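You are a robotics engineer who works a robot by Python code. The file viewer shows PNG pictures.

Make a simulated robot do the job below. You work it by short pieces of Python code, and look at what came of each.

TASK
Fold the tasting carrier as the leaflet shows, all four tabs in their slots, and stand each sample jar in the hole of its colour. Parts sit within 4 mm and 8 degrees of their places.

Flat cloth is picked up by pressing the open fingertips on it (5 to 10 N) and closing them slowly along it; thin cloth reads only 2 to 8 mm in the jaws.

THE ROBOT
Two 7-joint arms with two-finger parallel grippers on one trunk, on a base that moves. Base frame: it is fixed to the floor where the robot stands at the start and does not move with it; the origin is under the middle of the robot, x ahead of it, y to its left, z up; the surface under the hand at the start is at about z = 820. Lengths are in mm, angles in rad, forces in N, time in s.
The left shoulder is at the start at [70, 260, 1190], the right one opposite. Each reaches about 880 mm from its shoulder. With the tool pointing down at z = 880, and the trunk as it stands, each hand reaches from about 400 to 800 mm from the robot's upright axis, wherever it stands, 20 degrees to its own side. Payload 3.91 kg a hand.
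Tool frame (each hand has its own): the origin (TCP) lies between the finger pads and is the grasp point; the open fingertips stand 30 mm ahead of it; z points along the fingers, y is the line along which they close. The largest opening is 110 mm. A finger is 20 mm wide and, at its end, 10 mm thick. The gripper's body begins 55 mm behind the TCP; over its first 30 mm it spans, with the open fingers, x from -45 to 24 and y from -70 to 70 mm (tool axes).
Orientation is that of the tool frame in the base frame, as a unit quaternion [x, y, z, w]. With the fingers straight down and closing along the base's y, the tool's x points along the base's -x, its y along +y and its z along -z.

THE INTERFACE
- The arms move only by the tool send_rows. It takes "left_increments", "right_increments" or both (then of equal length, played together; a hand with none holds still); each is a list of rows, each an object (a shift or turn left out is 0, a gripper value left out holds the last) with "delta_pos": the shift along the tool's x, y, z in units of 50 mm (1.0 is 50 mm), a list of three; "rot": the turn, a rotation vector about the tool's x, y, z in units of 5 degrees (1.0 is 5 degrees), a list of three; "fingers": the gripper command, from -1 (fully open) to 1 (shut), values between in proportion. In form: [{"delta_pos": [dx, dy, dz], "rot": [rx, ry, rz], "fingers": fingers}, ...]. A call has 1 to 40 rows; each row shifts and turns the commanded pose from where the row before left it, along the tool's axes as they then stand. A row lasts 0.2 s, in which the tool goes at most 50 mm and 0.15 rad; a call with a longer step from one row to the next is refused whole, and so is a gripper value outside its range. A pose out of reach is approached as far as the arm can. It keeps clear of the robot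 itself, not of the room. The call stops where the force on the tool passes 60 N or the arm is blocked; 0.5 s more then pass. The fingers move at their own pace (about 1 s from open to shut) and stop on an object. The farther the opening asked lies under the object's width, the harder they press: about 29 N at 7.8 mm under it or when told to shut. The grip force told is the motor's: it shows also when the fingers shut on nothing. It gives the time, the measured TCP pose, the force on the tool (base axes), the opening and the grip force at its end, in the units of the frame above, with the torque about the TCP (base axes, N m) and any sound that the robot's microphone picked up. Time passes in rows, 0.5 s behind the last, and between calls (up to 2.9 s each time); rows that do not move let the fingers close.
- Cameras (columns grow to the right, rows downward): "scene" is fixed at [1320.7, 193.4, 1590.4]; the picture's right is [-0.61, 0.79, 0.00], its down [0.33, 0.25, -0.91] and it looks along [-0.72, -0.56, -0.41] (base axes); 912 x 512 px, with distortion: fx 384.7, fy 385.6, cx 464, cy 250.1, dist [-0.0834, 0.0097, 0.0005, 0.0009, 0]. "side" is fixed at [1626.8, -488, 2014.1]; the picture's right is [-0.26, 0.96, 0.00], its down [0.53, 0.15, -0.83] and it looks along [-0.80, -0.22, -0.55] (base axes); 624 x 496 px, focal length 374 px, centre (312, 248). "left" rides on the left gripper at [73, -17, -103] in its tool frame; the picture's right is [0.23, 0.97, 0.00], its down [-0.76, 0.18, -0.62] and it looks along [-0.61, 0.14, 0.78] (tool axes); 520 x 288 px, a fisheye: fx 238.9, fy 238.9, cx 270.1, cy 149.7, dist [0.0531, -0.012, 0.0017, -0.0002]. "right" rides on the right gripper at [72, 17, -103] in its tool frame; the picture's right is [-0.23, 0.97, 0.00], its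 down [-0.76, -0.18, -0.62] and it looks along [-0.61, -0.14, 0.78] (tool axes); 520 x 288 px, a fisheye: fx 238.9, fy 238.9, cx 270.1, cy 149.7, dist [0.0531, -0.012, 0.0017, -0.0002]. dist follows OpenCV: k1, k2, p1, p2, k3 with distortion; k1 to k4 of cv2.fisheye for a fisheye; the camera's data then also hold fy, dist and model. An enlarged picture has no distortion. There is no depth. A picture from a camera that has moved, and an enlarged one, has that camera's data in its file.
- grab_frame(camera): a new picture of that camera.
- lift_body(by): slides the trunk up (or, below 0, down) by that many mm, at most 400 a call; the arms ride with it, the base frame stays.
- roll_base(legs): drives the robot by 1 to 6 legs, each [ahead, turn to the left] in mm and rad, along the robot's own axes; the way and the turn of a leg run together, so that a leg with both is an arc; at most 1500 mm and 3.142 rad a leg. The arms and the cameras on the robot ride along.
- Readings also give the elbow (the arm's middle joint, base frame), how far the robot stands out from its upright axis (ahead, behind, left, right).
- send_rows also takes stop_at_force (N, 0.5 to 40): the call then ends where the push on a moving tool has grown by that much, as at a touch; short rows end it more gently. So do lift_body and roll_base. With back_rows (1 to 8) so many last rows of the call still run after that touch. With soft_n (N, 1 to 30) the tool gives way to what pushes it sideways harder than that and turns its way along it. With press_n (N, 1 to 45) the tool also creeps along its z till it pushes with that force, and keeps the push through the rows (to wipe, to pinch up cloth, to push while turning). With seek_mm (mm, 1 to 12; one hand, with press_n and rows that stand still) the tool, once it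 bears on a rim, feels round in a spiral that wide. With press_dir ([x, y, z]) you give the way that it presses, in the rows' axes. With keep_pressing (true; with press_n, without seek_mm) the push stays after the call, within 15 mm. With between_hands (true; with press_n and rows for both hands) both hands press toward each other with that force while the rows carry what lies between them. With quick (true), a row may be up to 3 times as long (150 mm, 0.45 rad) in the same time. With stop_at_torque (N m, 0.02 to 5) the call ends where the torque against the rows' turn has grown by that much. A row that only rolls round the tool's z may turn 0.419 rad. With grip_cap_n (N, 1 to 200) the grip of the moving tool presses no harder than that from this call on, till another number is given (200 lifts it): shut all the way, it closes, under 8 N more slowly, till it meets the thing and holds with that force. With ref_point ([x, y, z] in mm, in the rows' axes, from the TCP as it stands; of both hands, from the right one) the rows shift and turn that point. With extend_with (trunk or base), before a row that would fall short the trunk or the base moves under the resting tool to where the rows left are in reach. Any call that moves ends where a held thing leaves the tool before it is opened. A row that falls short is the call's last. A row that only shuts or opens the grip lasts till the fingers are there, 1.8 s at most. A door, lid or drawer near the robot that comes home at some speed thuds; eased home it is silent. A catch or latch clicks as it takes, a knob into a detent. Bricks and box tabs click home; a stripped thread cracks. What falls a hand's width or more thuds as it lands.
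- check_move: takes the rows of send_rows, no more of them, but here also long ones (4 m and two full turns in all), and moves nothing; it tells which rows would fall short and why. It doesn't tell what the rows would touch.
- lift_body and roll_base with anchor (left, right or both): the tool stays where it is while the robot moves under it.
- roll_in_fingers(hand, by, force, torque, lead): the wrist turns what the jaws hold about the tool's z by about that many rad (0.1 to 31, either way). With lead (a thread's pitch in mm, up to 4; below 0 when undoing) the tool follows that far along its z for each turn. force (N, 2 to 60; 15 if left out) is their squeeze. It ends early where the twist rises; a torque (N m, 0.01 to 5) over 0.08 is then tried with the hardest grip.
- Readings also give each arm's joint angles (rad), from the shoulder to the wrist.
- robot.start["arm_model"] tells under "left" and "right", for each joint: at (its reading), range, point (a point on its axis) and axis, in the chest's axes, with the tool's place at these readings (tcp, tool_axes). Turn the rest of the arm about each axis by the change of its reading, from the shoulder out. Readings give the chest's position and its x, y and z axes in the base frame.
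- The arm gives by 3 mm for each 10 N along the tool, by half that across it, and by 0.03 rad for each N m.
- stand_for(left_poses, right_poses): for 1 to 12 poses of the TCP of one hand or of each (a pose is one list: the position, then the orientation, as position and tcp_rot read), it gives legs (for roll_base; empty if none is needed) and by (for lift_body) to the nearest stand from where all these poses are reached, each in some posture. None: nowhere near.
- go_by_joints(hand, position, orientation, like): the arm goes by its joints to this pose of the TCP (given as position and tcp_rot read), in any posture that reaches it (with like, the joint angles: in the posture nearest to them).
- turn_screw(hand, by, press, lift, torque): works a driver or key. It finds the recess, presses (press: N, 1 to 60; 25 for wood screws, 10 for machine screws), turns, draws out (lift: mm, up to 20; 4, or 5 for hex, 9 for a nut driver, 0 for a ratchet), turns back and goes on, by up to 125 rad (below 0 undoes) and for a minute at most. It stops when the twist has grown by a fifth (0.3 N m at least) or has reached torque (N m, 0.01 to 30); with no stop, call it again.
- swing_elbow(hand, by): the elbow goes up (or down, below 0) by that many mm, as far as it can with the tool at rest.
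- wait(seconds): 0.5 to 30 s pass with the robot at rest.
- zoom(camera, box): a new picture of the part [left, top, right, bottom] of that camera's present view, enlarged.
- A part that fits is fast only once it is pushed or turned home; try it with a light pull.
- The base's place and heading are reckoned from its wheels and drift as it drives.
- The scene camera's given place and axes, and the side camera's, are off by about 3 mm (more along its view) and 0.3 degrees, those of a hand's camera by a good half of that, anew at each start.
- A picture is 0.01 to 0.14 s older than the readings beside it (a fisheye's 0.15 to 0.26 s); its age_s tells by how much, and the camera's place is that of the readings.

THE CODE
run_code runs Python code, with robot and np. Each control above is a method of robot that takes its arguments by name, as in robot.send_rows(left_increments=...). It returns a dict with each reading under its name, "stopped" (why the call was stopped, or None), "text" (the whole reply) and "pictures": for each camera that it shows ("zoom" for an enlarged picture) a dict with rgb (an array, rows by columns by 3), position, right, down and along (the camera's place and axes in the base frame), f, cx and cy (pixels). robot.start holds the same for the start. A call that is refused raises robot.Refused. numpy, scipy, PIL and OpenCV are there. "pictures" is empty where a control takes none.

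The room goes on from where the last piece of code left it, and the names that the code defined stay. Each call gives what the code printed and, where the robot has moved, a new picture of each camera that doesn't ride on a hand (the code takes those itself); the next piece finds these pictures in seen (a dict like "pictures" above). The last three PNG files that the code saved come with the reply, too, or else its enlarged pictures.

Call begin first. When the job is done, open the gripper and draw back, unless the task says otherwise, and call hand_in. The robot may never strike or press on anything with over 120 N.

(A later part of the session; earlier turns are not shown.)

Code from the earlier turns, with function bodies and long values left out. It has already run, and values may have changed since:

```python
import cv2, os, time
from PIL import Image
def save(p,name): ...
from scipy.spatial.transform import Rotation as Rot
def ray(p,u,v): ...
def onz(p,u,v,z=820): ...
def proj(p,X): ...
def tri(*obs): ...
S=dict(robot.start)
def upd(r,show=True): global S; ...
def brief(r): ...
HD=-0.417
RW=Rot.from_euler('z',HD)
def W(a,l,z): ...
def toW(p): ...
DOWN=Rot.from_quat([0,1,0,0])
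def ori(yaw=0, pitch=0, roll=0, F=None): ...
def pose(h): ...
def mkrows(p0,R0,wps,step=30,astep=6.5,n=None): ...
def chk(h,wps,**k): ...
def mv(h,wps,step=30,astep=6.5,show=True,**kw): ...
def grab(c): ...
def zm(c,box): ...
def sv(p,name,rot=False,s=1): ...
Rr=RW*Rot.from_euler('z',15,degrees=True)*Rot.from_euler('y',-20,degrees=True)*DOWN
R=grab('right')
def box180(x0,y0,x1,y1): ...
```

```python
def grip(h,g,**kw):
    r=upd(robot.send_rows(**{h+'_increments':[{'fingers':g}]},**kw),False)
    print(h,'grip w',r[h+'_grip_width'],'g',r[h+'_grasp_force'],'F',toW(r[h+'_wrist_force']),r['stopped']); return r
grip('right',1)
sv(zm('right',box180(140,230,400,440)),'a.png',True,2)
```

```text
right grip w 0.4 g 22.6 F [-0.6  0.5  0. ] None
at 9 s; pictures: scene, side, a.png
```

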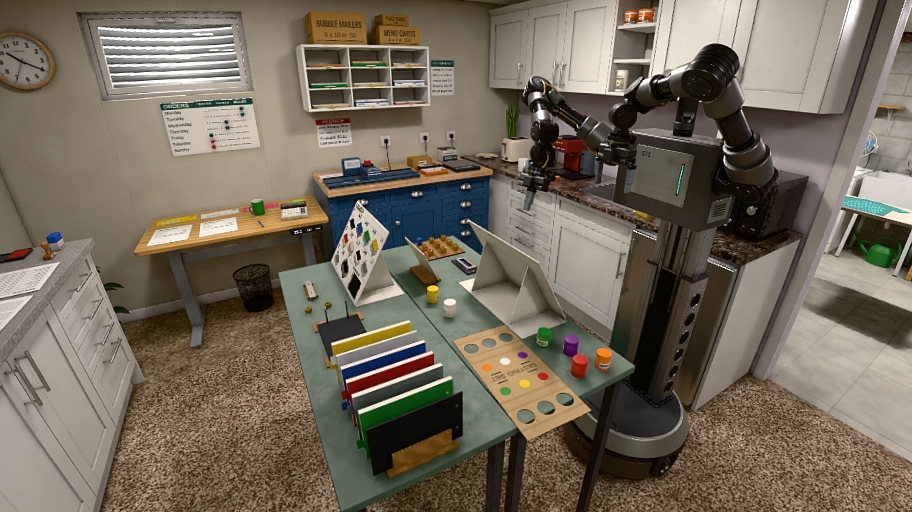

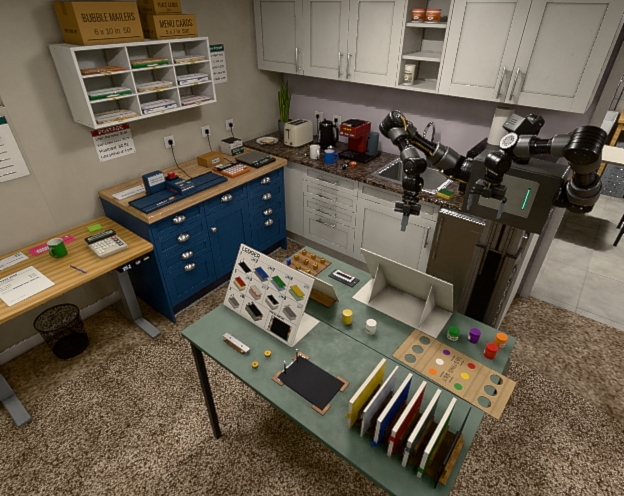

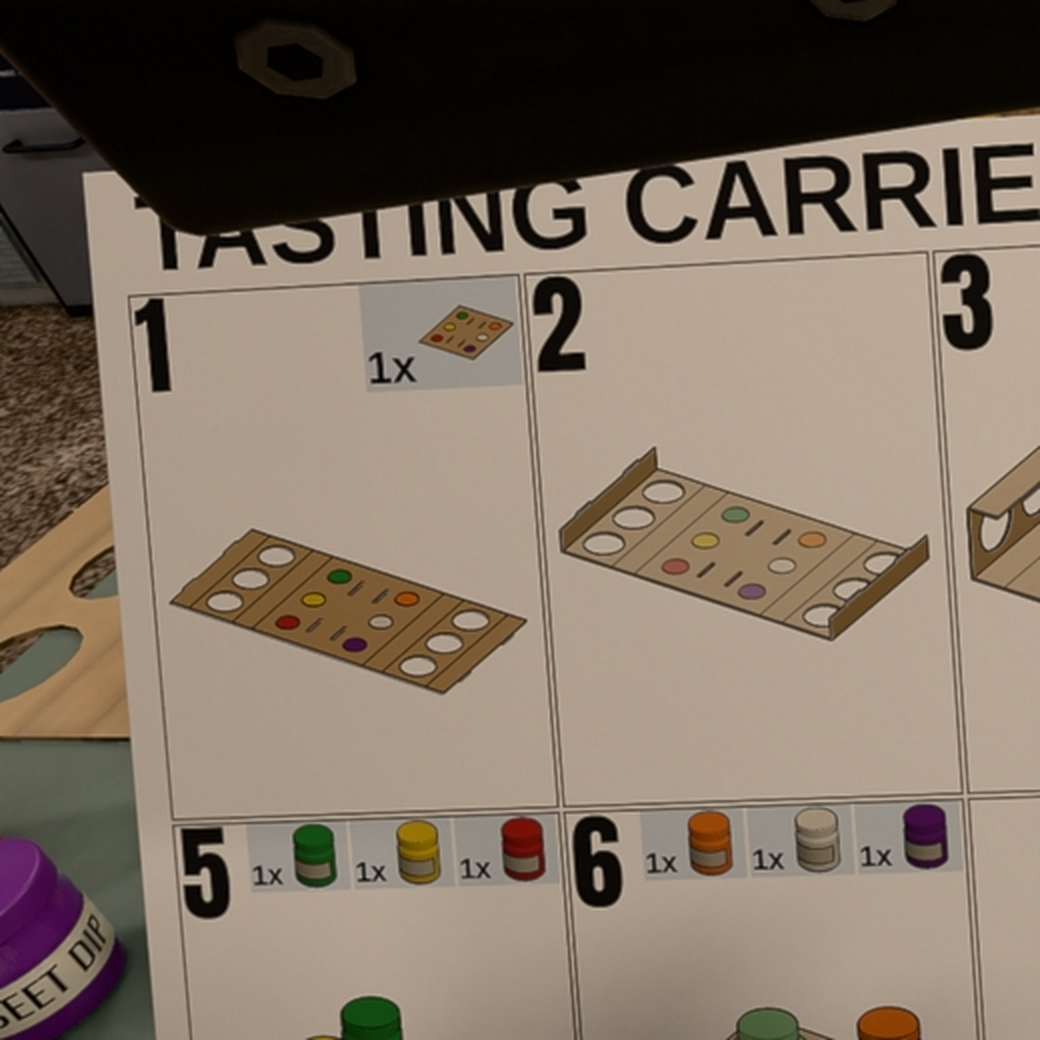

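```python
mv('right',[(W(260,-480,1230),ori(0,0))])
for a,l,z in [(450,100,1150),(470,60,1100)]:
    print(chk('left',[(W(300,100,1250),ori()),(W(a,l,z),ori())])['text'])
```

```text
right t 10.5 stop: None W [ 258.4 -479.3 1230.1] err [-1.6  0.7  0.1] aerr 0.4 F [-0.4  0.6  0.2] w 0.4 g 22.7 elb [  53.4 -591.2 1578.1]
    ["right joints allow a turn about the tool's z of: [0.349, -5.585]"]
left hand would fall short: row 10, 11, 12, 13, 14, 15, 16 (row 10: joint 3, 7 at its end (1 is at the shoulder); short by 17.0 mm and 0.0 rad; another posture of the arm reaches the last pose; with extend_with the robot looks for a place from which the rows are in reach)
left hand would fall short: row 10, 11, 12, 13, 14, 15, 16, 17 (row 10: joint 3, 7 at its end (1 is at the shoulder); short by 10.0 mm and 0.0 rad; another posture of the arm reaches the last pose; with extend_with the robot looks for a place from which the rows are in reach)
at 11 s; pictures: scene, side
```

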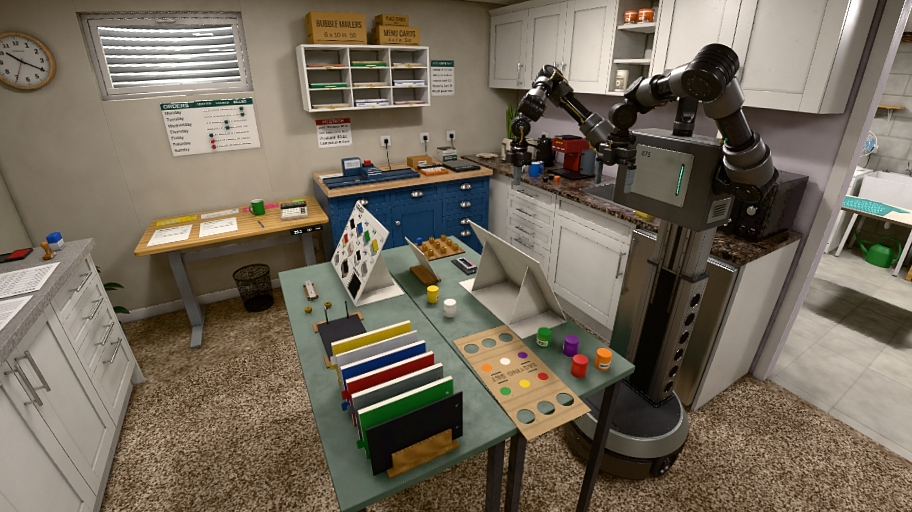

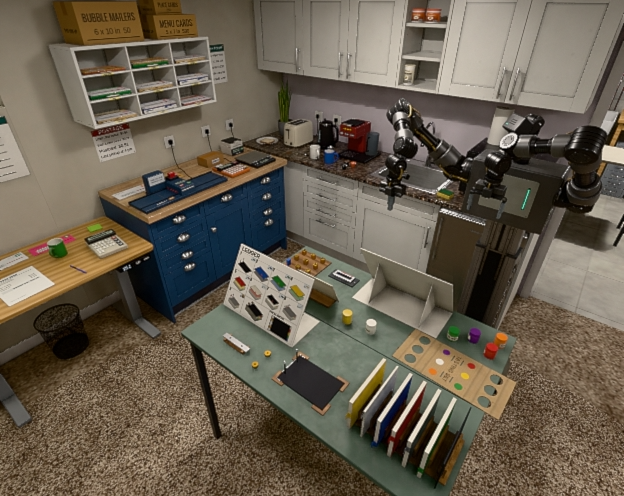

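```python
from scipy.optimize import least_squares
AM=robot.start['arm_model']
def fk(h,q):
    m=AM[h]; R=np.eye(3); t=np.zeros(3); pts=[];axs=[]
    for i in range(7):
        a=np.array(m['axis'][i]); a=a/np.linalg.norm(a); c=np.array(m['point'][i])
        pts.append(R@c+t); axs.append(R@a)
        Ri=cv2.Rodrigues(a*(q[i]-m['at'][i]))[0]
        t=t+R@(c-Ri@c); R=R@Ri
    return R@np.array(m['tcp'])+t, R@np.array(m['tool_axes']).T, np.array(pts), np.array(axs)
def chest():
    return np.array(S['chest position']),np.array(S['chest axes']).T
for h in('left','right'):
    p,R,pts,_=fk(h,S[h+'_joint angles']); c,C=chest()
    print(h,c+C@p,S[h+'_position'],(c+C.T@p), Rot.from_matrix(C@R).as_quat().round(3).tolist(),S[h+'_tcp_rot'])
print(S['chest axes'])
L=grab('left'); sv(L,'a.png',True,2)
sv(zm('left',[380,40,520,288]),'b.png',True,2)
```

```text
left [ 105.8 -158.9 1299.4] [105.9, -160.3, 1299.2] [ 134.2   94.2 1299.3] [0.205, 0.979, 0.001, -0.0] [0.205, 0.979, 0.001, 0.0]
right [  41.5 -542.9 1229.7] [42.1, -542.9, 1230.1] [ 373.4 -213.  1229.7] [0.208, 0.978, 0.0, 0.003] [0.208, 0.978, 0.0, 0.003]
[[0.9156, -0.4021, 0.0001], [0.4021, 0.9156, 0.0001], [-0.0001, -0.0001, 1.0]]
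at 11 s; pictures: a.png, b.png
```

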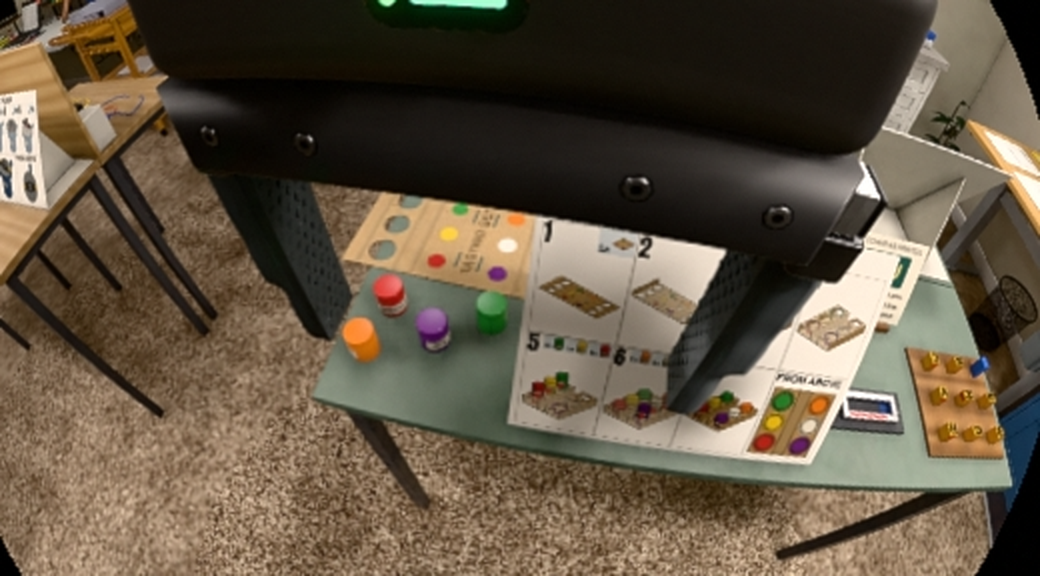

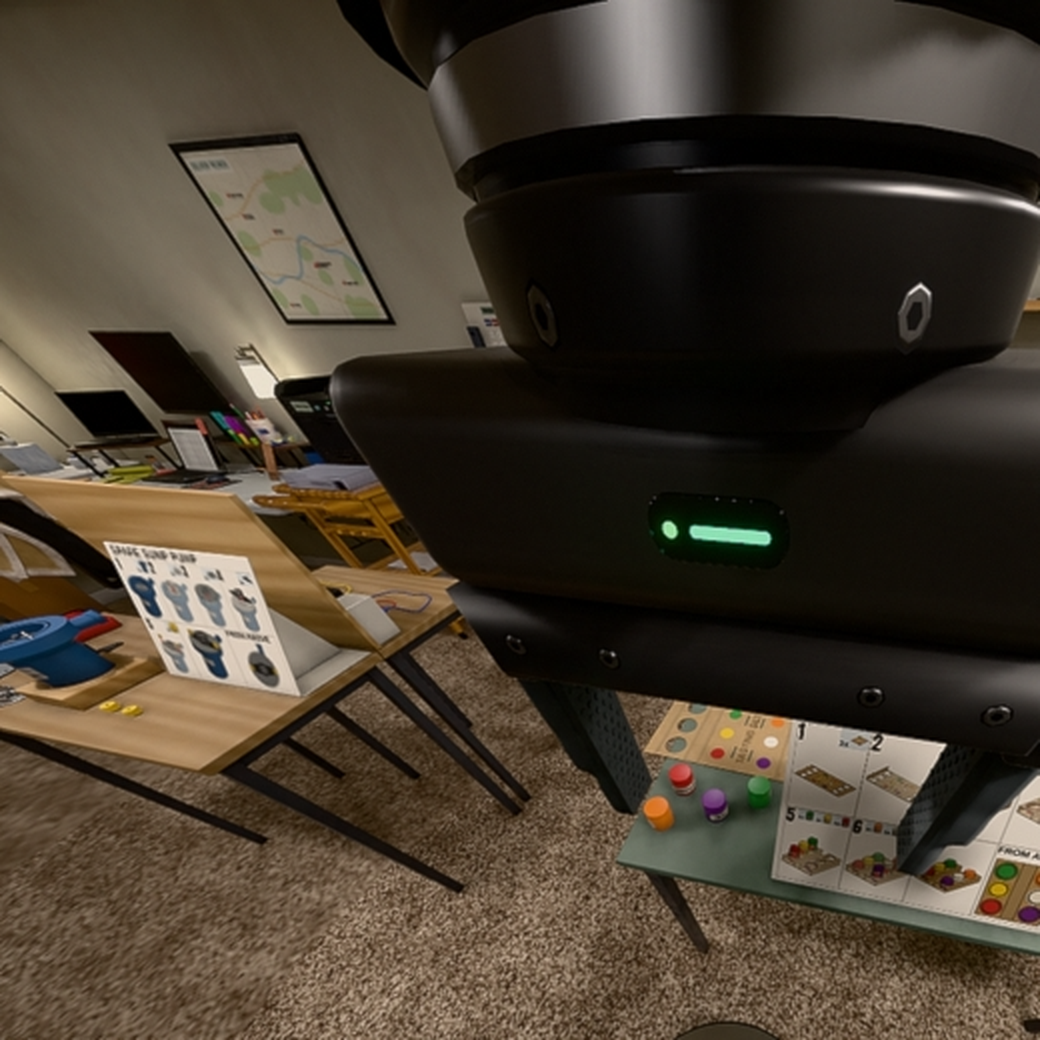

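```python
def r180(u,v,s=2): return (519.5-u/s,287.5-v/s)
for n,uv,z in [('other leg',(160,413),0),('other leg2',(203,332),0),('other corner',(5,280),820),('our leg',(425,505),0),('our corner',(314,398),815),('front right',(1008,490),815)]:
    print(n,toW(onz(L,*r180(*uv),z)))
for n,X in [('c1',(555.2,-444,817)),('c2',(374,-358.7,813)),('c3',(559,19.6,813)),('c4',(738.6,-67.5,815)),('leaf top',(373,-255.8,1082)),('leaf base',(407,-273.6,815)),('green',(388.5,-209,860)),('purple',(373,-124,860)),('red',(444,-67,860)),('orange',(374,-20,860)),('white',(440,-549,860)),('yellow',(406,-660,860))]:
    print(n,toW(X))
z5=zm('scene',[300,290,560,500]);sv(z5,'a.png')
z6=zm('side',[330,340,500,496]);sv(z6,'b.png')
```

```text
other leg [ 292.8 1166.1    0. ]
other leg2 [ 646.5 1179.2    0. ]
other corner [ 268.7 1082.6  820. ]
our leg [309.7 151.4   0. ]
our corner [276.3 186.4 815. ]
front right [ 294.7 -939.7  815. ]
c1 [ 687.5 -181.1  817. ]
c2 [ 487.2 -176.5  813. ]
c3 [503.2 244.3 813. ]
c4 [702.6 237.4 815. ]
leaf top [ 444.6  -82.8 1082. ]
leaf base [482.9 -85.3 815. ]
green [439.9 -33.7 860. ]
purple [391.3  37.7 860. ]
red [433.1 118.6 860. ]
orange [350.1 133.2 860. ]
white [ 624.7 -323.7  860. ]
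yellow [ 638.5 -439.   860. ]
at 11 s; pictures: a.png, b.png
```

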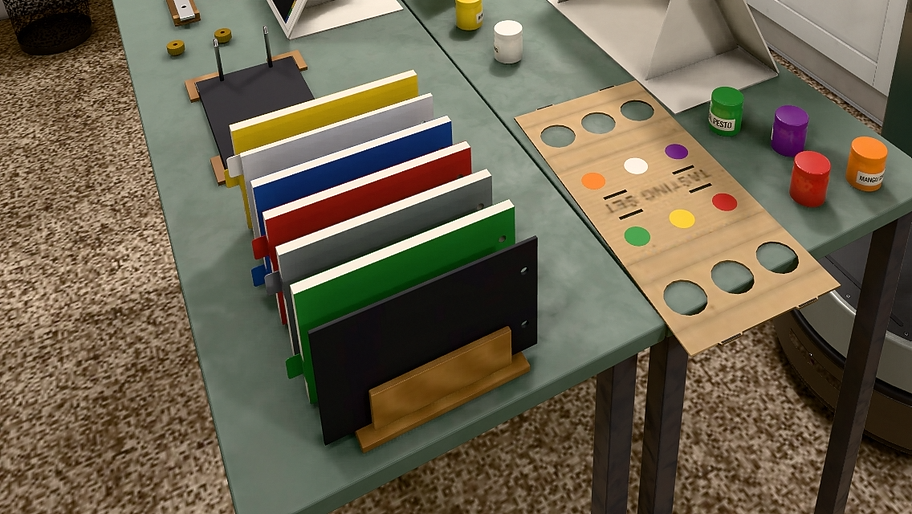

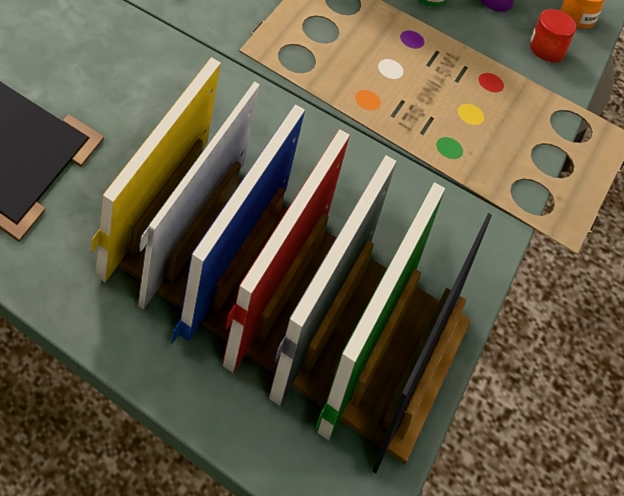

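```python
for n,a,b in [('black top front',(537,237),(490,214)),('black top back',(308,330),(405,392)),('yellow top front',(416,72),(215,60)),('green top front',(513,202),(440,186)),('seam end',(668,325),(534,228)),('rack foot',(529,368),(470,321))]:
    X,e=tri((z5,*a),(z6,*b)); print(n,toW(X),e)
```

```text
black top front [831.7 155.  960.6] [2.3, 2.3]
black top back [1049.6  158.8  965.4] [2.1, 2.1]
yellow top front [ 835.5 -149.2  960.8] [3.3, 3.3]
green top front [832.3 105.1 961.8] [3.3, 3.3]
seam end [694.5 190.9 806. ] [1.3, 1.3]
rack foot [851.1 174.8 817.8] [1.6, 1.6]
at 11 s; pictures: none, as the robot has not moved
```

```python
def ik(h,pc,Rc,q0,wreg=0.02,qref=None,margin=0.05):
    # pc,Rc in chest frame
    rg=np.array(AM[h]['range']); lo=rg[:,0]+margin; hi=rg[:,1]-margin
    q0=np.clip(np.array(q0,float),lo+1e-4,hi-1e-4); qref=q0 if qref is None else np.array(qref)
    def f(q):
        p,R,_,_=fk(h,q)
        return np.r_[(p-pc)/100,cv2.Rodrigues(R@Rc.T)[0].ravel()*2,wreg*(q-qref)]
    s=least_squares(f,q0,bounds=(lo,hi),max_nfev=60)
    r=f(s.x); return s.x,np.linalg.norm(r[:3])*100,np.degrees(np.linalg.norm(r[3:6])/2)
def lim(h,q):
    rg=np.array(AM[h]['range']); return np.minimum(q-rg[:,0],rg[:,1]-q)
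rng=np.random.default_rng(0)
def sols(h,pc,Rc,n=25):
    rg=np.array(AM[h]['range']); out=[]
    for i in range(n):
        q,e,a=ik(h,pc,Rc,rng.uniform(rg[:,0],rg[:,1]),wreg=0.01,qref=rg.mean(1))
        if e<2 and a<1 and not any(np.abs(q-o).max()<0.2 for o in out): out.append(q)
    return out
def Rxz(x,z):
    x=np.array(x,float);z=np.array(z,float); z/=np.linalg.norm(z); x-=z*(x@z); x/=np.linalg.norm(x)
    return np.array([x,np.cross(z,x),z]).T
for h,y in(('right',-190),('right',-20),('right',190),('left',190),('left',20)):
  for x,dz in((480,-360),(540,-360)):
    for q in sols(h,np.array([x,y,dz]),Rxz([0,0,1],[1,0,0]),15):
        print(h,x,y,dz,np.round(q,2).tolist(),'elb',fk(h,q)[2][3],'minlim %.2f'%lim(h,q).min())
```

```text
right 480 -190 -360 [0.3, 0.52, -1.47, 1.92, 1.42, -0.33, -2.95] elb [ 175.3 -419.9 -327.7] minlim 0.05
right 480 -190 -360 [-0.33, -0.18, -0.07, 2.0, 0.01, -0.11, 2.95] elb [ -21.1 -191.2 -362.1] minlim 0.05
right 540 -190 -360 [0.14, 0.39, -0.97, 1.82, 0.95, -0.28, -2.95] elb [ 138.1 -381.6 -353.1] minlim 0.05
right 540 -190 -360 [-0.16, -0.32, 0.13, 1.87, -0.18, -0.14, 2.87] elb [  43.  -145.7 -361.1] minlim 0.08
right 480 -20 -360 [-0.28, -0.35, -0.47, 1.77, 0.36, 0.08, 2.71] elb [  -1.5 -116.5 -344.2] minlim 0.05
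right 540 -20 -360 [1.21, -0.05, -2.24, 1.61, -0.72, -1.96, -0.2] elb [ 416.5 -218.1 -149.5] minlim 0.05
right 540 -20 -360 [-0.11, -0.35, -0.43, 1.64, 0.39, 0.04, 2.76] elb [  59.2 -117.6 -351.8] minlim 0.05
right 540 -20 -360 [0.45, 0.06, -1.5, 1.47, 1.42, -0.43, -2.95] elb [ 237.2 -251.5 -340.7] minlim 0.05
left 480 190 -360 [-0.33, -0.17, -0.07, 2.0, 0.01, -0.11, 2.95] elb [ -21.2  192.6 -362.3] minlim 0.05
left 480 190 -360 [0.3, 0.52, -1.47, 1.92, 1.42, -0.33, -2.95] elb [ 175.3  420.1 -328. ] minlim 0.05
left 540 190 -360 [0.14, 0.39, -0.97, 1.82, 0.96, -0.28, -2.95] elb [ 138.9  382.2 -353. ] minlim 0.05
left 540 190 -360 [-0.16, -0.32, 0.13, 1.87, -0.18, -0.14, 2.87] elb [  43.   145.8 -361. ] minlim 0.08
left 480 20 -360 [-0.28, -0.35, -0.47, 1.77, 0.36, 0.08, 2.71] elb [  -1.4  116.9 -344.2] minlim 0.05
left 540 20 -360 [-0.11, -0.35, -0.43, 1.64, 0.39, 0.04, 2.76] elb [  59.3  117.9 -351.8] minlim 0.05
left 540 20 -360 [1.21, -0.05, -2.24, 1.61, -0.72, -1.96, -0.2] elb [ 416.2  218.5 -150. ] minlim 0.05
at 11 s; pictures: none, as the robot has not moved
```

```python
def basepose():
    x,y,h=S['robot x, y, heading']; return toW([x,y,0])[:2],np.degrees(h-HD)
print(basepose())
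r=upd(robot.roll_base(legs=[[0,np.pi/2],[700,0]]));print(basepose(),r['stands out'])
```

```text
(array([-149.9,  -66.5]), np.float64(0.0))
t 18.4 stopped: None
  left [ 266.9  913.9 1299.5] [-0.55, 0.835, 0.0, 0.0] F [0.7 0.7 0.7] w 110.3 g 0.0 elb [  44.6 1026.  1611.6]
  right [ 651.7  853.2 1230. ] [-0.548, 0.836, 0.001, 0.002] F [-0.6 -0.2 -0.1] w 0.4 g 22.7 elb [ 671.3  623.4 1577.1]
(array([-160.5,  625.1]), np.float64(90.24085273310466)) [462.0, 284.0, 323.0, 606.0]
at 18 s; pictures: scene, side
```

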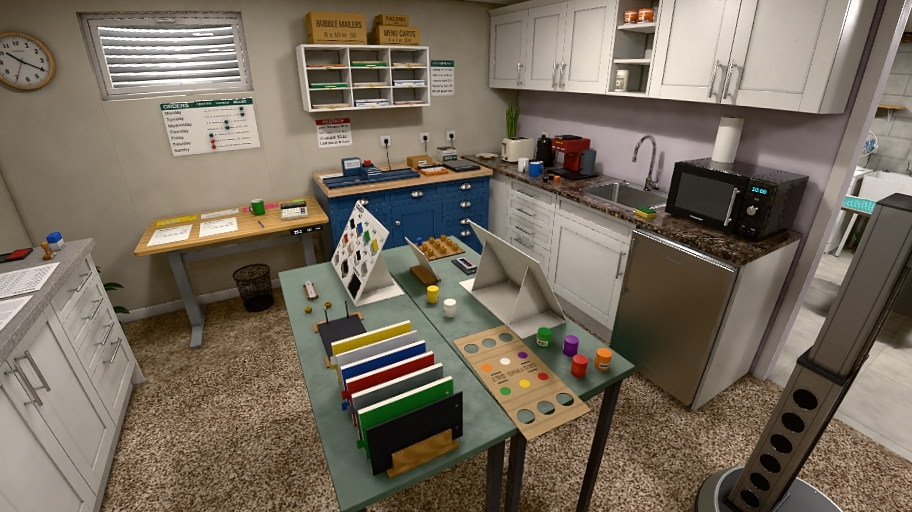

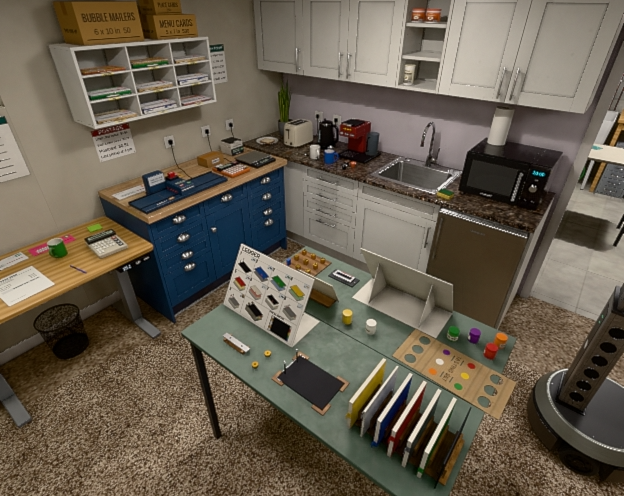

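```python
r=upd(robot.roll_base(legs=[[50,0],[0,-np.pi/2]]));print(basepose(),r['stands out'])
L=grab('left');R=grab('right')
Image.fromarray(np.vstack([L['rgb'][::-1,::-1],R['rgb'][::-1,::-1]])).resize((1040,1152)).save('c.png')
```

```text
t 23.3 stopped: None
  left [ 403.8  528.5 1298.5] [0.201, 0.98, 0.001, 0.0] F [-0.2 -0.4  0.4] w 110.3 g 0.0 elb [ 514.9  754.2 1613.3]
  right [ 343.9  142.9 1229.2] [0.204, 0.979, -0.001, 0.002] F [-0.7  0.4  0.1] w 0.4 g 22.4 elb [ 115.1  126.5 1576.9]
(array([-160.9,  680.1]), np.float64(0.5729577951308238)) [464.0, 284.0, 323.0, 605.0]
at 23 s; pictures: scene, side, c.png
```

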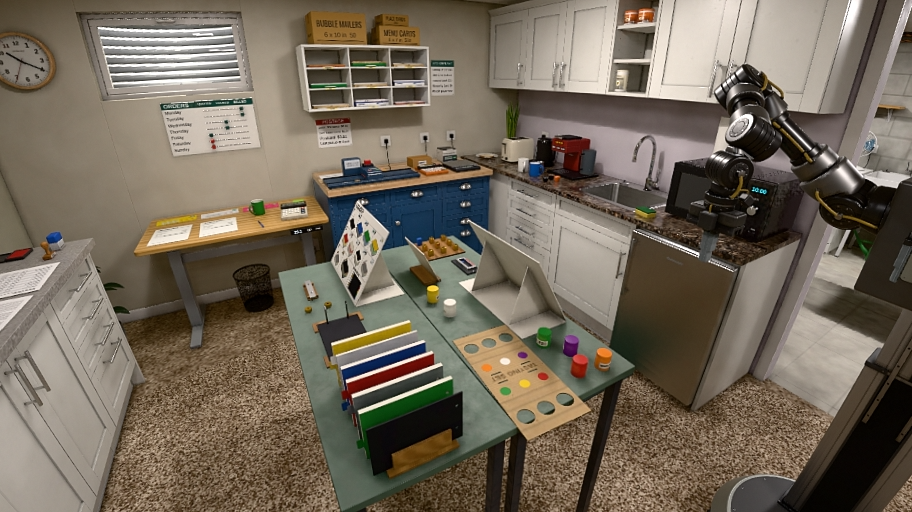

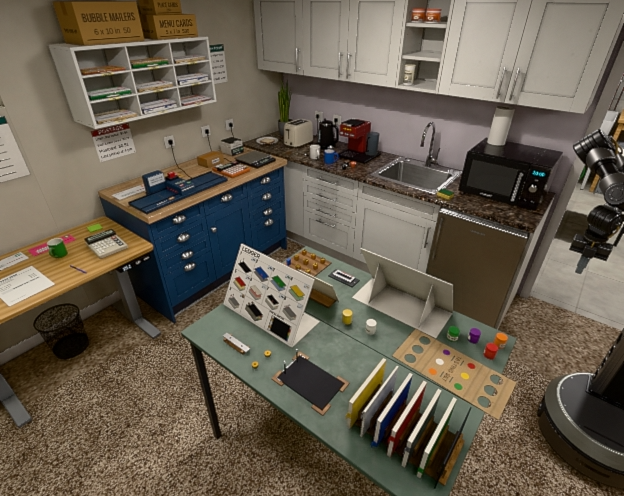

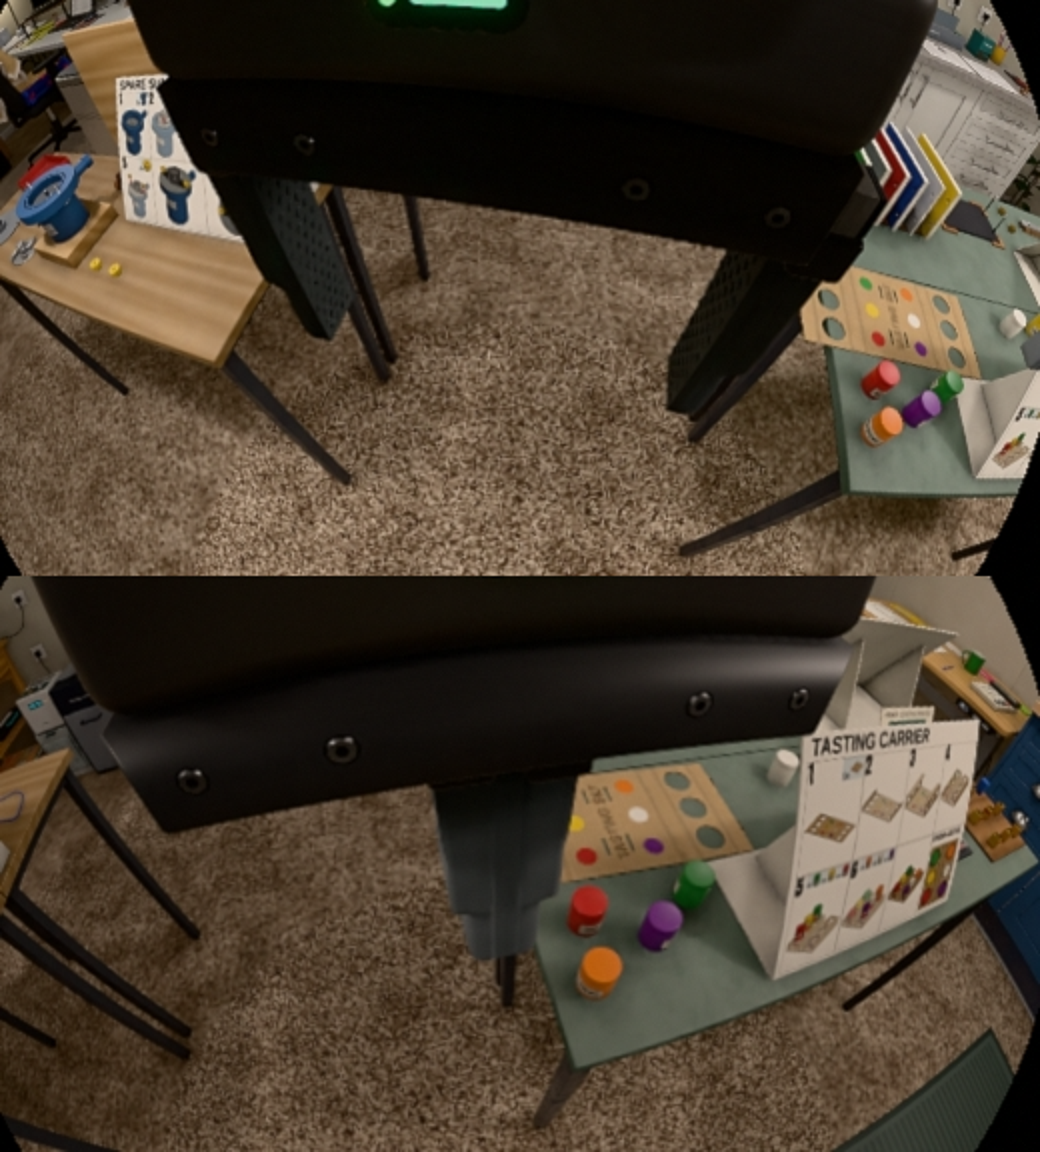

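```python
for n,uv,z in [('other corner',(220,360),820),('other edge',(265,285),820),('other leg',(347,482),0),('leg2',(385,378),0),('our corner',(845,490),818),('our leg',(685,552),0)]:
    print(n,toW(onz(L,*r180(*uv),z)))
e=toW(onz(L,*r180(265,285),820))
if e[1]>1050:
    r=upd(robot.roll_base(legs=[[755,-0.01],[0,-np.pi/2]]));print(basepose(),r['stands out'])
    L=grab('left');R=grab('right')
    Image.fromarray(np.vstack([L['rgb'][::-1,::-1],R['rgb'][::-1,::-1]])).resize((1040,1152)).save('c.png')
```

```text
other corner [ 272.7 1109.   820. ]
other edge [ 419.8 1108.5  820. ]
other leg [ 295.  1146.3    0. ]
leg2 [ 657.5 1156.1    0. ]
our corner [282.9 190.8 818. ]
our leg [316.7 141.3   0. ]
t 31.7 stopped: None
  left [ 668.3   99.7 1298.1] [0.84, 0.543, 0.0, 0.0] F [ 1.2  0.4 -0.2] w 110.3 g 0.1 elb [ 889.6  -15.2 1613.9]
  right [ 285.3  166.8 1229.1] [0.841, 0.54, -0.001, 0.0] F [ 0.4 -0.3  0.1] w 0.4 g 23.2 elb [ 270.6  400.4 1577.2]
(array([609.1, 679.1]), np.float64(-90.06896539456541)) [464.0, 284.0, 323.0, 607.0]
at 32 s; pictures: scene, side, c.png
```

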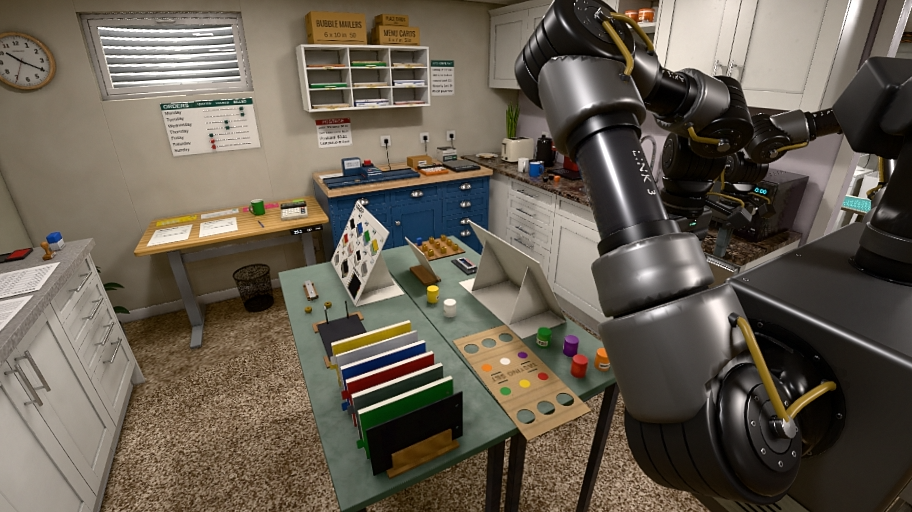

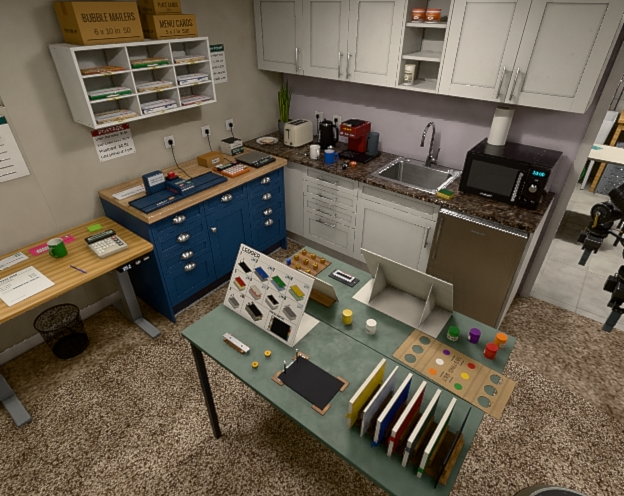

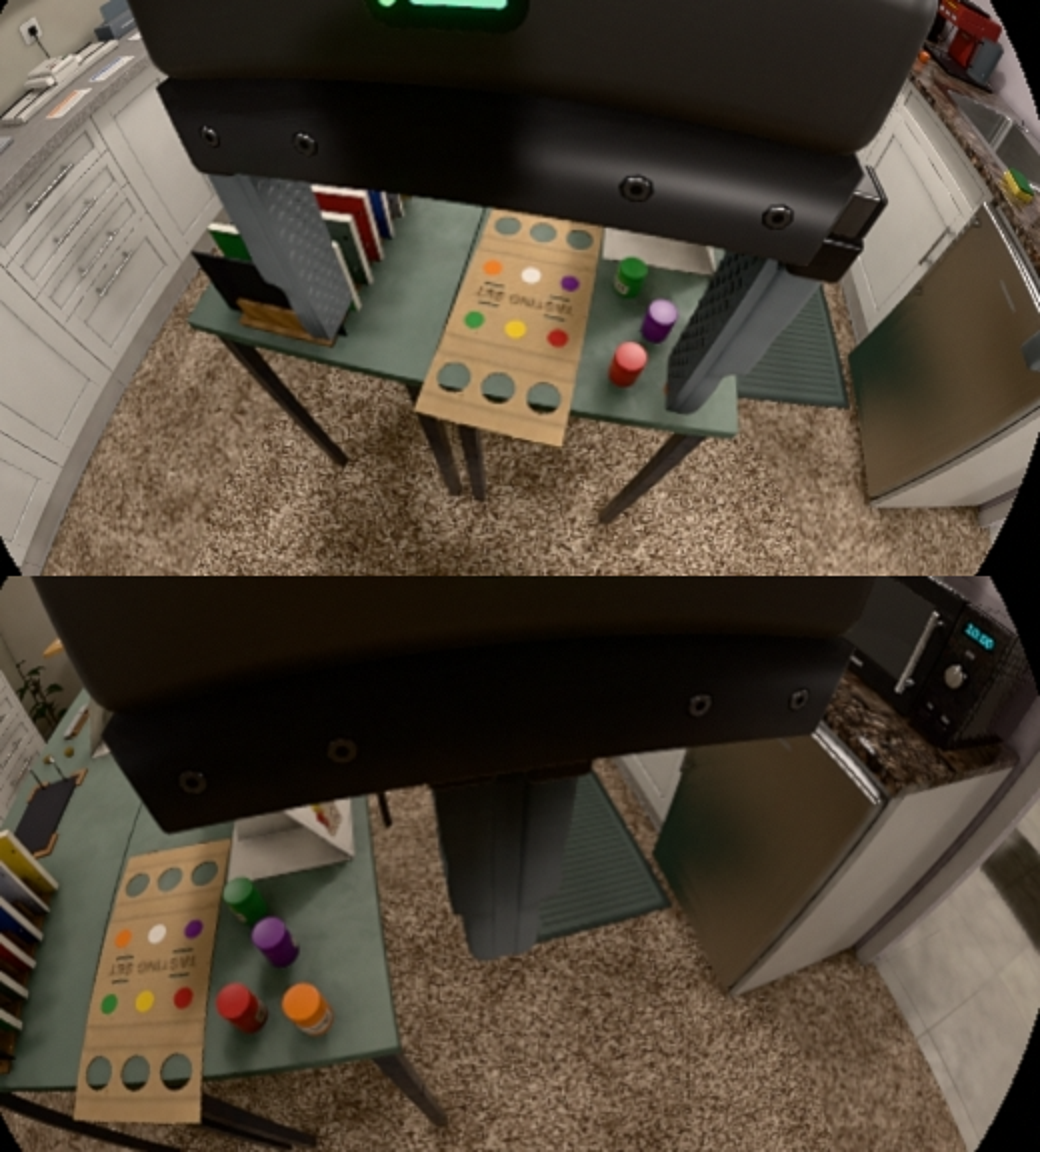

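```python
def setframe():
    global RW,OW,HD
    c,C=chest(); HD=np.arctan2(C[1,0],C[0,0]); RW=Rot.from_euler('z',HD); OW=np.array([c[0],c[1],0.])
def W(a,l,z): return RW.apply([a,l,z])+OW
def toW(p): return RW.inv().apply(np.array(p,float)-OW)
def toV(v): return RW.inv().apply(np.array(v,float))
setframe(); print(OW,HD)
def rep(h,r,tp=None,tR=None):
    p,R=pose(h)
    s='%s t%.0f stop:%s P%s'%(h,r['clock'],r['stopped'],toW(p))
    if tp is not None: s+=' err%s a%.1f'%(toV(p-np.array(tp)),np.degrees((R.inv()*tR).magnitude()))
    s+=' F%s w%s g%s q%s'%(toV(r[h+'_wrist_force']),r[h+'_grip_width'],r[h+'_grasp_force'],np.round(r[h+'_joint angles'],2).tolist())
    print(s)
    ex=[l for l in r['text'].split('\n') if not l.startswith(('left_','right_','clock','trunk tr','robot x','stands','chest','left joints allow','right joints allow'))]
    if ex: print('   ',ex)
def mv(h,wps,step=30,astep=6.5,show=True,**kw):
    rows=mkrows(*pose(h),wps,step,astep)
    while rows:
        r=upd(robot.send_rows(**{h+'_increments':rows[:40]},**kw),False); rows=rows[40:]
        if r['stopped']: break
    if show: rep(h,r,wps[-1][0],wps[-1][1])
    return r
def grip(h,g,**kw):
    r=upd(robot.send_rows(**{h+'_increments':[{'fingers':g}]},**kw),False); rep(h,r); return r
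def gw(w): return 1-2*w/110
def tochest(p,R):
    c,C=chest(); return C.T@(np.array(p)-c),C.T@R.as_matrix()
for h,y in(('left',60),('right',-180)):
  for yaw in (0,90,180,-90):
    for q in sols(h,np.array([580,y,-330]),(Rot.from_euler('z',yaw,degrees=True)*DOWN).as_matrix(),15):
        print(h,yaw,np.round(q,2).tolist(),'elb',fk(h,q)[2][3],'minlim %.2f'%lim(h,q).min())
print(S['left_joint angles'],S['right_joint angles'])
```

```text
[829.5 372.4   0. ] -1.9935590648846664
left 0 [1.51, 0.05, -1.71, 1.15, -1.42, 0.0, 2.67] elb [448.5 250.5 -26.8] minlim 0.05
left 90 [1.51, 0.05, -1.71, 1.15, -1.42, 0.0, -2.04] elb [448.5 250.6 -26.8] minlim 0.05
left 180 [1.51, 0.06, -1.71, 1.15, -1.42, 0.0, -0.47] elb [448.5 250.6 -26.8] minlim 0.05
left -90 [1.51, 0.05, -1.71, 1.15, -1.42, 0.0, 1.1] elb [448.5 250.6 -26.8] minlim 0.05
right 0 [1.51, 0.35, -1.7, 1.36, -1.42, -0.03, 2.59] elb [ 435.3 -360.1  -26. ] minlim 0.05
right 90 [1.51, 0.35, -1.7, 1.36, -1.42, -0.03, 1.02] elb [ 435.3 -360.   -26. ] minlim 0.05
right 180 [1.51, 0.35, -1.7, 1.36, -1.42, -0.03, -0.55] elb [ 435.3 -360.1  -26. ] minlim 0.05
right -90 [1.51, 0.35, -1.7, 1.36, -1.42, -0.03, -2.13] elb [ 435.3 -360.1  -26. ] minlim 0.05
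[2.389, -0.042, -1.597, 2.023, -1.082, 0.688, -2.48] [-0.41, 2.344, 0.391, 2.149, -1.035, 0.489, 2.606]
at 32 s; pictures: none, as the robot has not moved
```

```python
def family(h,pc,Rc,n=60,tol=0.25):
    rg=np.array(AM[h]['range']); out=[]
    for i in range(n):
        q0=rng.uniform(rg[:,0],rg[:,1])
        q,e,a=ik(h,pc,Rc,q0,wreg=0.002,margin=0.02)
        if e<1 and a<0.5 and not any(np.abs(q-o).max()<tol for o in out): out.append(q)
    return sorted(out,key=lambda q:-lim(h,q).min())
def showfam(h,pc,Rc,n=60,k=6):
    for q in family(h,np.array(pc,float),Rc,n)[:k]:
        print('  ',h,np.round(q,2).tolist(),'elb',fk(h,q)[2][3],'minlim %.2f'%lim(h,q).min())
for dz in(-250,-330,-420):
  for x in (560,640):
    print(x,dz); showfam('left',[x,60,dz],(Rot.from_euler('z',-90,degrees=True)*DOWN).as_matrix())
```

```text
560 -250
   left [2.04, -0.06, -2.42, 1.52, -0.7, 0.5, 1.61] elb [416.4 215.6 148.6] minlim 0.14
   left [1.69, 0.1, -1.74, 1.37, -1.44, 0.15, 1.27] elb [447.3 266.1  41.3] minlim 0.02
640 -250
   left [1.82, -0.11, -2.25, 0.96, -1.1, 0.6, 1.13] elb [436.3 193.3  73.7] minlim 0.29
   left [1.68, -0.1, -1.87, 0.75, -1.44, 0.3, 0.85] elb [442.  192.6  33.2] minlim 0.02
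560 -330
   left [1.73, 0.02, -2.14, 1.39, -1.03, 0.25, 1.39] elb [446.8 242.3  42.2] minlim 0.42
   left [1.5, 0.09, -1.69, 1.27, -1.43, -0.03, 1.19] elb [448.5 262.9 -29.3] minlim 0.04
640 -330
   left [1.59, -0.12, -2.05, 0.75, -1.24, 0.36, 0.93] elb [442.2 186.3  -8.1] minlim 0.22
   left [0.82, -0.25, -0.25, 1.1, 0.04, -1.95, -1.26] elb [ 358.1  159.9 -225.9] minlim 0.06
   left [0.83, -0.28, -0.11, 1.08, -0.29, -1.95, -1.02] elb [ 357.9  153.8 -223.4] minlim 0.05
   left [1.5, -0.13, -1.76, 0.58, -1.42, 0.11, 0.73] elb [439.7 180.  -30.8] minlim 0.05
   left [0.85, -0.22, -0.4, 1.07, 0.42, -1.96, -1.53] elb [ 363.6  164.4 -220.6] minlim 0.05
   left [0.88, -0.22, -0.49, 1.01, 0.67, -1.97, -1.73] elb [ 369.9  164.3 -212. ] minlim 0.04
560 -420
   left [1.5, 0.0, -2.1, 1.2, -1.05, 0.12, 1.25] elb [446.4 234.5 -41.9] minlim 0.40
   left [1.38, 0.04, -1.83, 1.13, -1.25, -0.06, 1.1] elb [441.2 247.1 -78.6] minlim 0.21
   left [1.61, -0.07, -2.37, 1.27, -0.8, 0.26, 1.43] elb [446.4 211.6  -6.1] minlim 0.19
   left [0.52, -0.21, -0.29, 1.35, -0.1, -1.91, -1.12] elb [ 279.1  171.  -304. ] minlim 0.10
   left [0.55, -0.17, -0.46, 1.34, 0.3, -1.92, -1.38] elb [ 286.3  183.1 -302.3] minlim 0.09
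   left [0.6, -0.14, -0.61, 1.29, 0.69, -1.94, -1.64] elb [ 300.2  190.4 -293.7] minlim 0.07
640 -420
   left [0.98, -0.17, -0.2, 0.54, -1.04, -1.49, -0.28] elb [ 395.   189.6 -182.9] minlim 0.23
   left [0.84, -0.22, -0.11, 0.78, -0.67, -1.66, -0.67] elb [ 365.2  176.1 -223.3] minlim 0.19
   left [1.43, -0.22, -2.31, 0.56, -1.03, 0.49, 0.97] elb [427.9 155.6 -70.9] minlim 0.18
   left [1.19, -0.18, -0.64, 0.21, -1.19, -1.0, -0.02] elb [ 421.7  176.1 -115.4] minlim 0.17
   left [0.77, -0.24, -0.27, 0.9, 0.12, -1.71, -1.33] elb [ 346.2  160.8 -240.7] minlim 0.16
   left [0.79, -0.26, -0.32, 0.87, 0.39, -1.7, -1.55] elb [ 347.8  153.4 -235.6] minlim 0.14
at 32 s; pictures: none, as the robot has not moved
```

```python
def goj(h,p,R,like=None):
    kw={} if like is None else {'like':[float(x) for x in like]}
    r=upd(robot.go_by_joints(hand=h,position=[float(x) for x in p],orientation=R.as_quat().tolist(),**kw),False); rep(h,r,p,R); return r
r=upd(robot.lift_body(by=-130),False); print(S['chest position'])
for yaw in (0,-30):
    print(yaw); showfam('left',*tochest(W(560,0,1020),ori(yaw)),k=3)
print(chk('left',[(W(560,0,1020),ori(-20))])['text'])
print(chk('left',[(W(560,0,1020),ori(20))])['text'])
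```

```text
[831.1, 371.3, 1208.8]
0
   left [1.84, -0.08, -1.8, 1.22, -1.43, 0.34, 2.86] elb [432.8 200.7  94.3] minlim 0.03
   left [2.17, -0.22, -2.45, 1.42, -0.6, 0.71, -2.98] elb [385.5 159.6 185.5] minlim 0.02
-30
   left [2.1, -0.17, -2.3, 1.39, -0.83, 0.65, 2.65] elb [399.2 175.  168.6] minlim 0.23
   left [1.86, -0.08, -1.83, 1.23, -1.4, 0.36, 2.35] elb [431.5 200.2  98.8] minlim 0.06
left hand would fall short: row 9, 10 (row 9: joint 3, 7 at its end (1 is at the shoulder); short by 28.0 mm and 0.035 rad; another posture of the arm reaches the last pose; with extend_with the robot looks for a place from which the rows are in reach)
every row is in reach
at 34 s; pictures: scene, side
```

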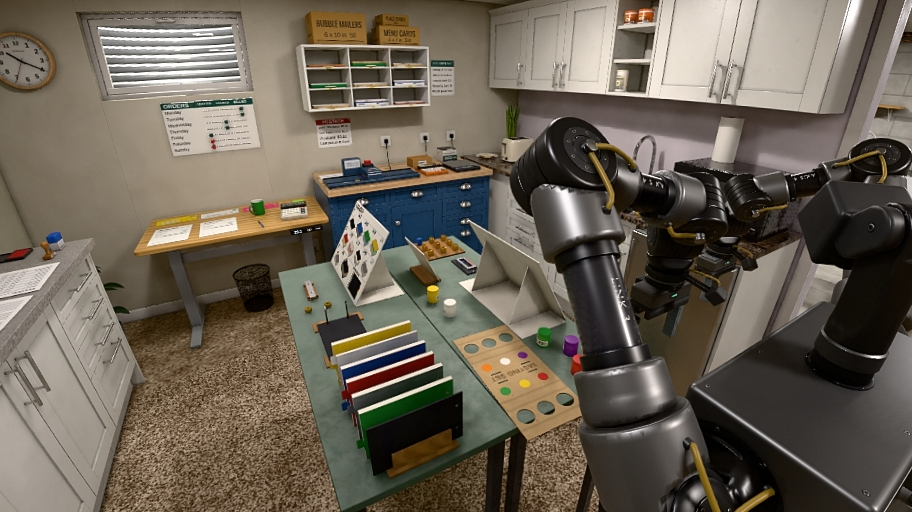

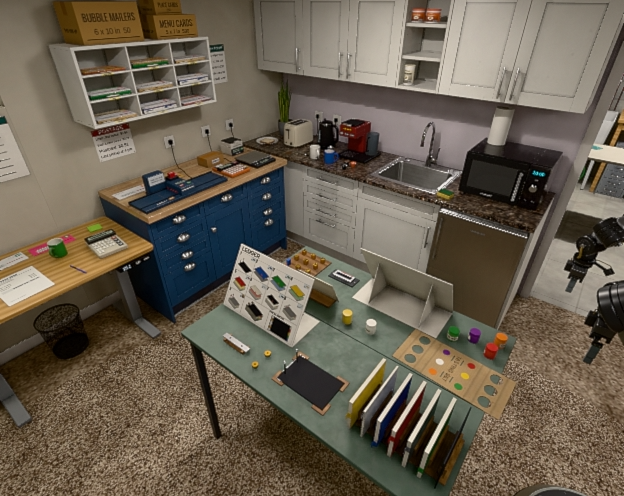

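```python
def look(h,X,half=70):
    p=grab(h); u,v=proj(p,X)
    z=zm(h,[max(0,u-half),max(0,v-half),min(520,u+half),min(288,v+half)])
    z=dict(z); z['tcp']=pose(h); z['hand']=h; z['full']=p
    return z
C0=W(648,-14,818)
views=[]
for x,y,z,yaw in [(620,-30,1000,20),(640,-35,990,90),(655,-10,990,180),(640,10,990,265)]:
    r=mv('left',[(W(x,y,z),ori(yaw))])
    views.append(look('left',C0,75))
print({k:v for k,v in views[0].items() if k not in('rgb','full')},views[0]['rgb'].shape)
Image.fromarray(np.vstack([np.hstack([v['rgb'] for v in views[:2]]),np.hstack([v['rgb'] for v in views[2:]])])).save('a.png')
```

```text
left t37 stop:None P[621.6 -30.1 998.4] err[ 1.6 -0.1 -1.6] a0.3 F[ 0.2 -0.6 -0.2] w110.3 g0.1 q[1.92, -0.35, -2.41, 0.86, -0.96, 0.85, -3.03]
left t40 stop:None P[637.5 -34.  991.5] err[-2.5  1.   1.5] a0.3 F[0.2 0.6 1.2] w110.3 g0.0 q[1.84, -0.41, -2.5, 0.66, -0.98, 0.95, -1.89]
left t43 stop:None P[656.1  -9.1 989.7] err[ 1.1  0.9 -0.3] a0.4 F[-0.1 -0.2  0.4] w110.3 g0.1 q[1.78, -0.41, -2.56, 0.52, -1.04, 1.01, -0.44]
left t46 stop:None P[640.9  10.1 989.4] err[ 0.9  0.1 -0.6] a0.4 F[ 0.5  0.7 -0.3] w110.3 g0.1 q[1.82, -0.28, -2.23, 0.71, -1.24, 0.7, 0.93]
{'position': array([ 534.5, -108.6, 1101.6]), 'right': array([1. , 0.2, 0. ]), 'down': array([ 0.1, -0.8,  0.6]), 'along': array([ 0.1, -0.6, -0.8]), 'f': 709.5, 'cx': 263.9, 'cy': 522.0, 'age_s': 0.224, 'tcp': (array([ 547. , -182.1,  998.4]), Rotation.from_matrix(array([[ 0.1,  1. ,  0. ],
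                            [ 1. , -0.1, -0. ],
                            [-0. ,  0. , -1. ]]))), 'hand': 'left'} (520, 520, 3)
at 46 s; pictures: scene, side, a.png
```

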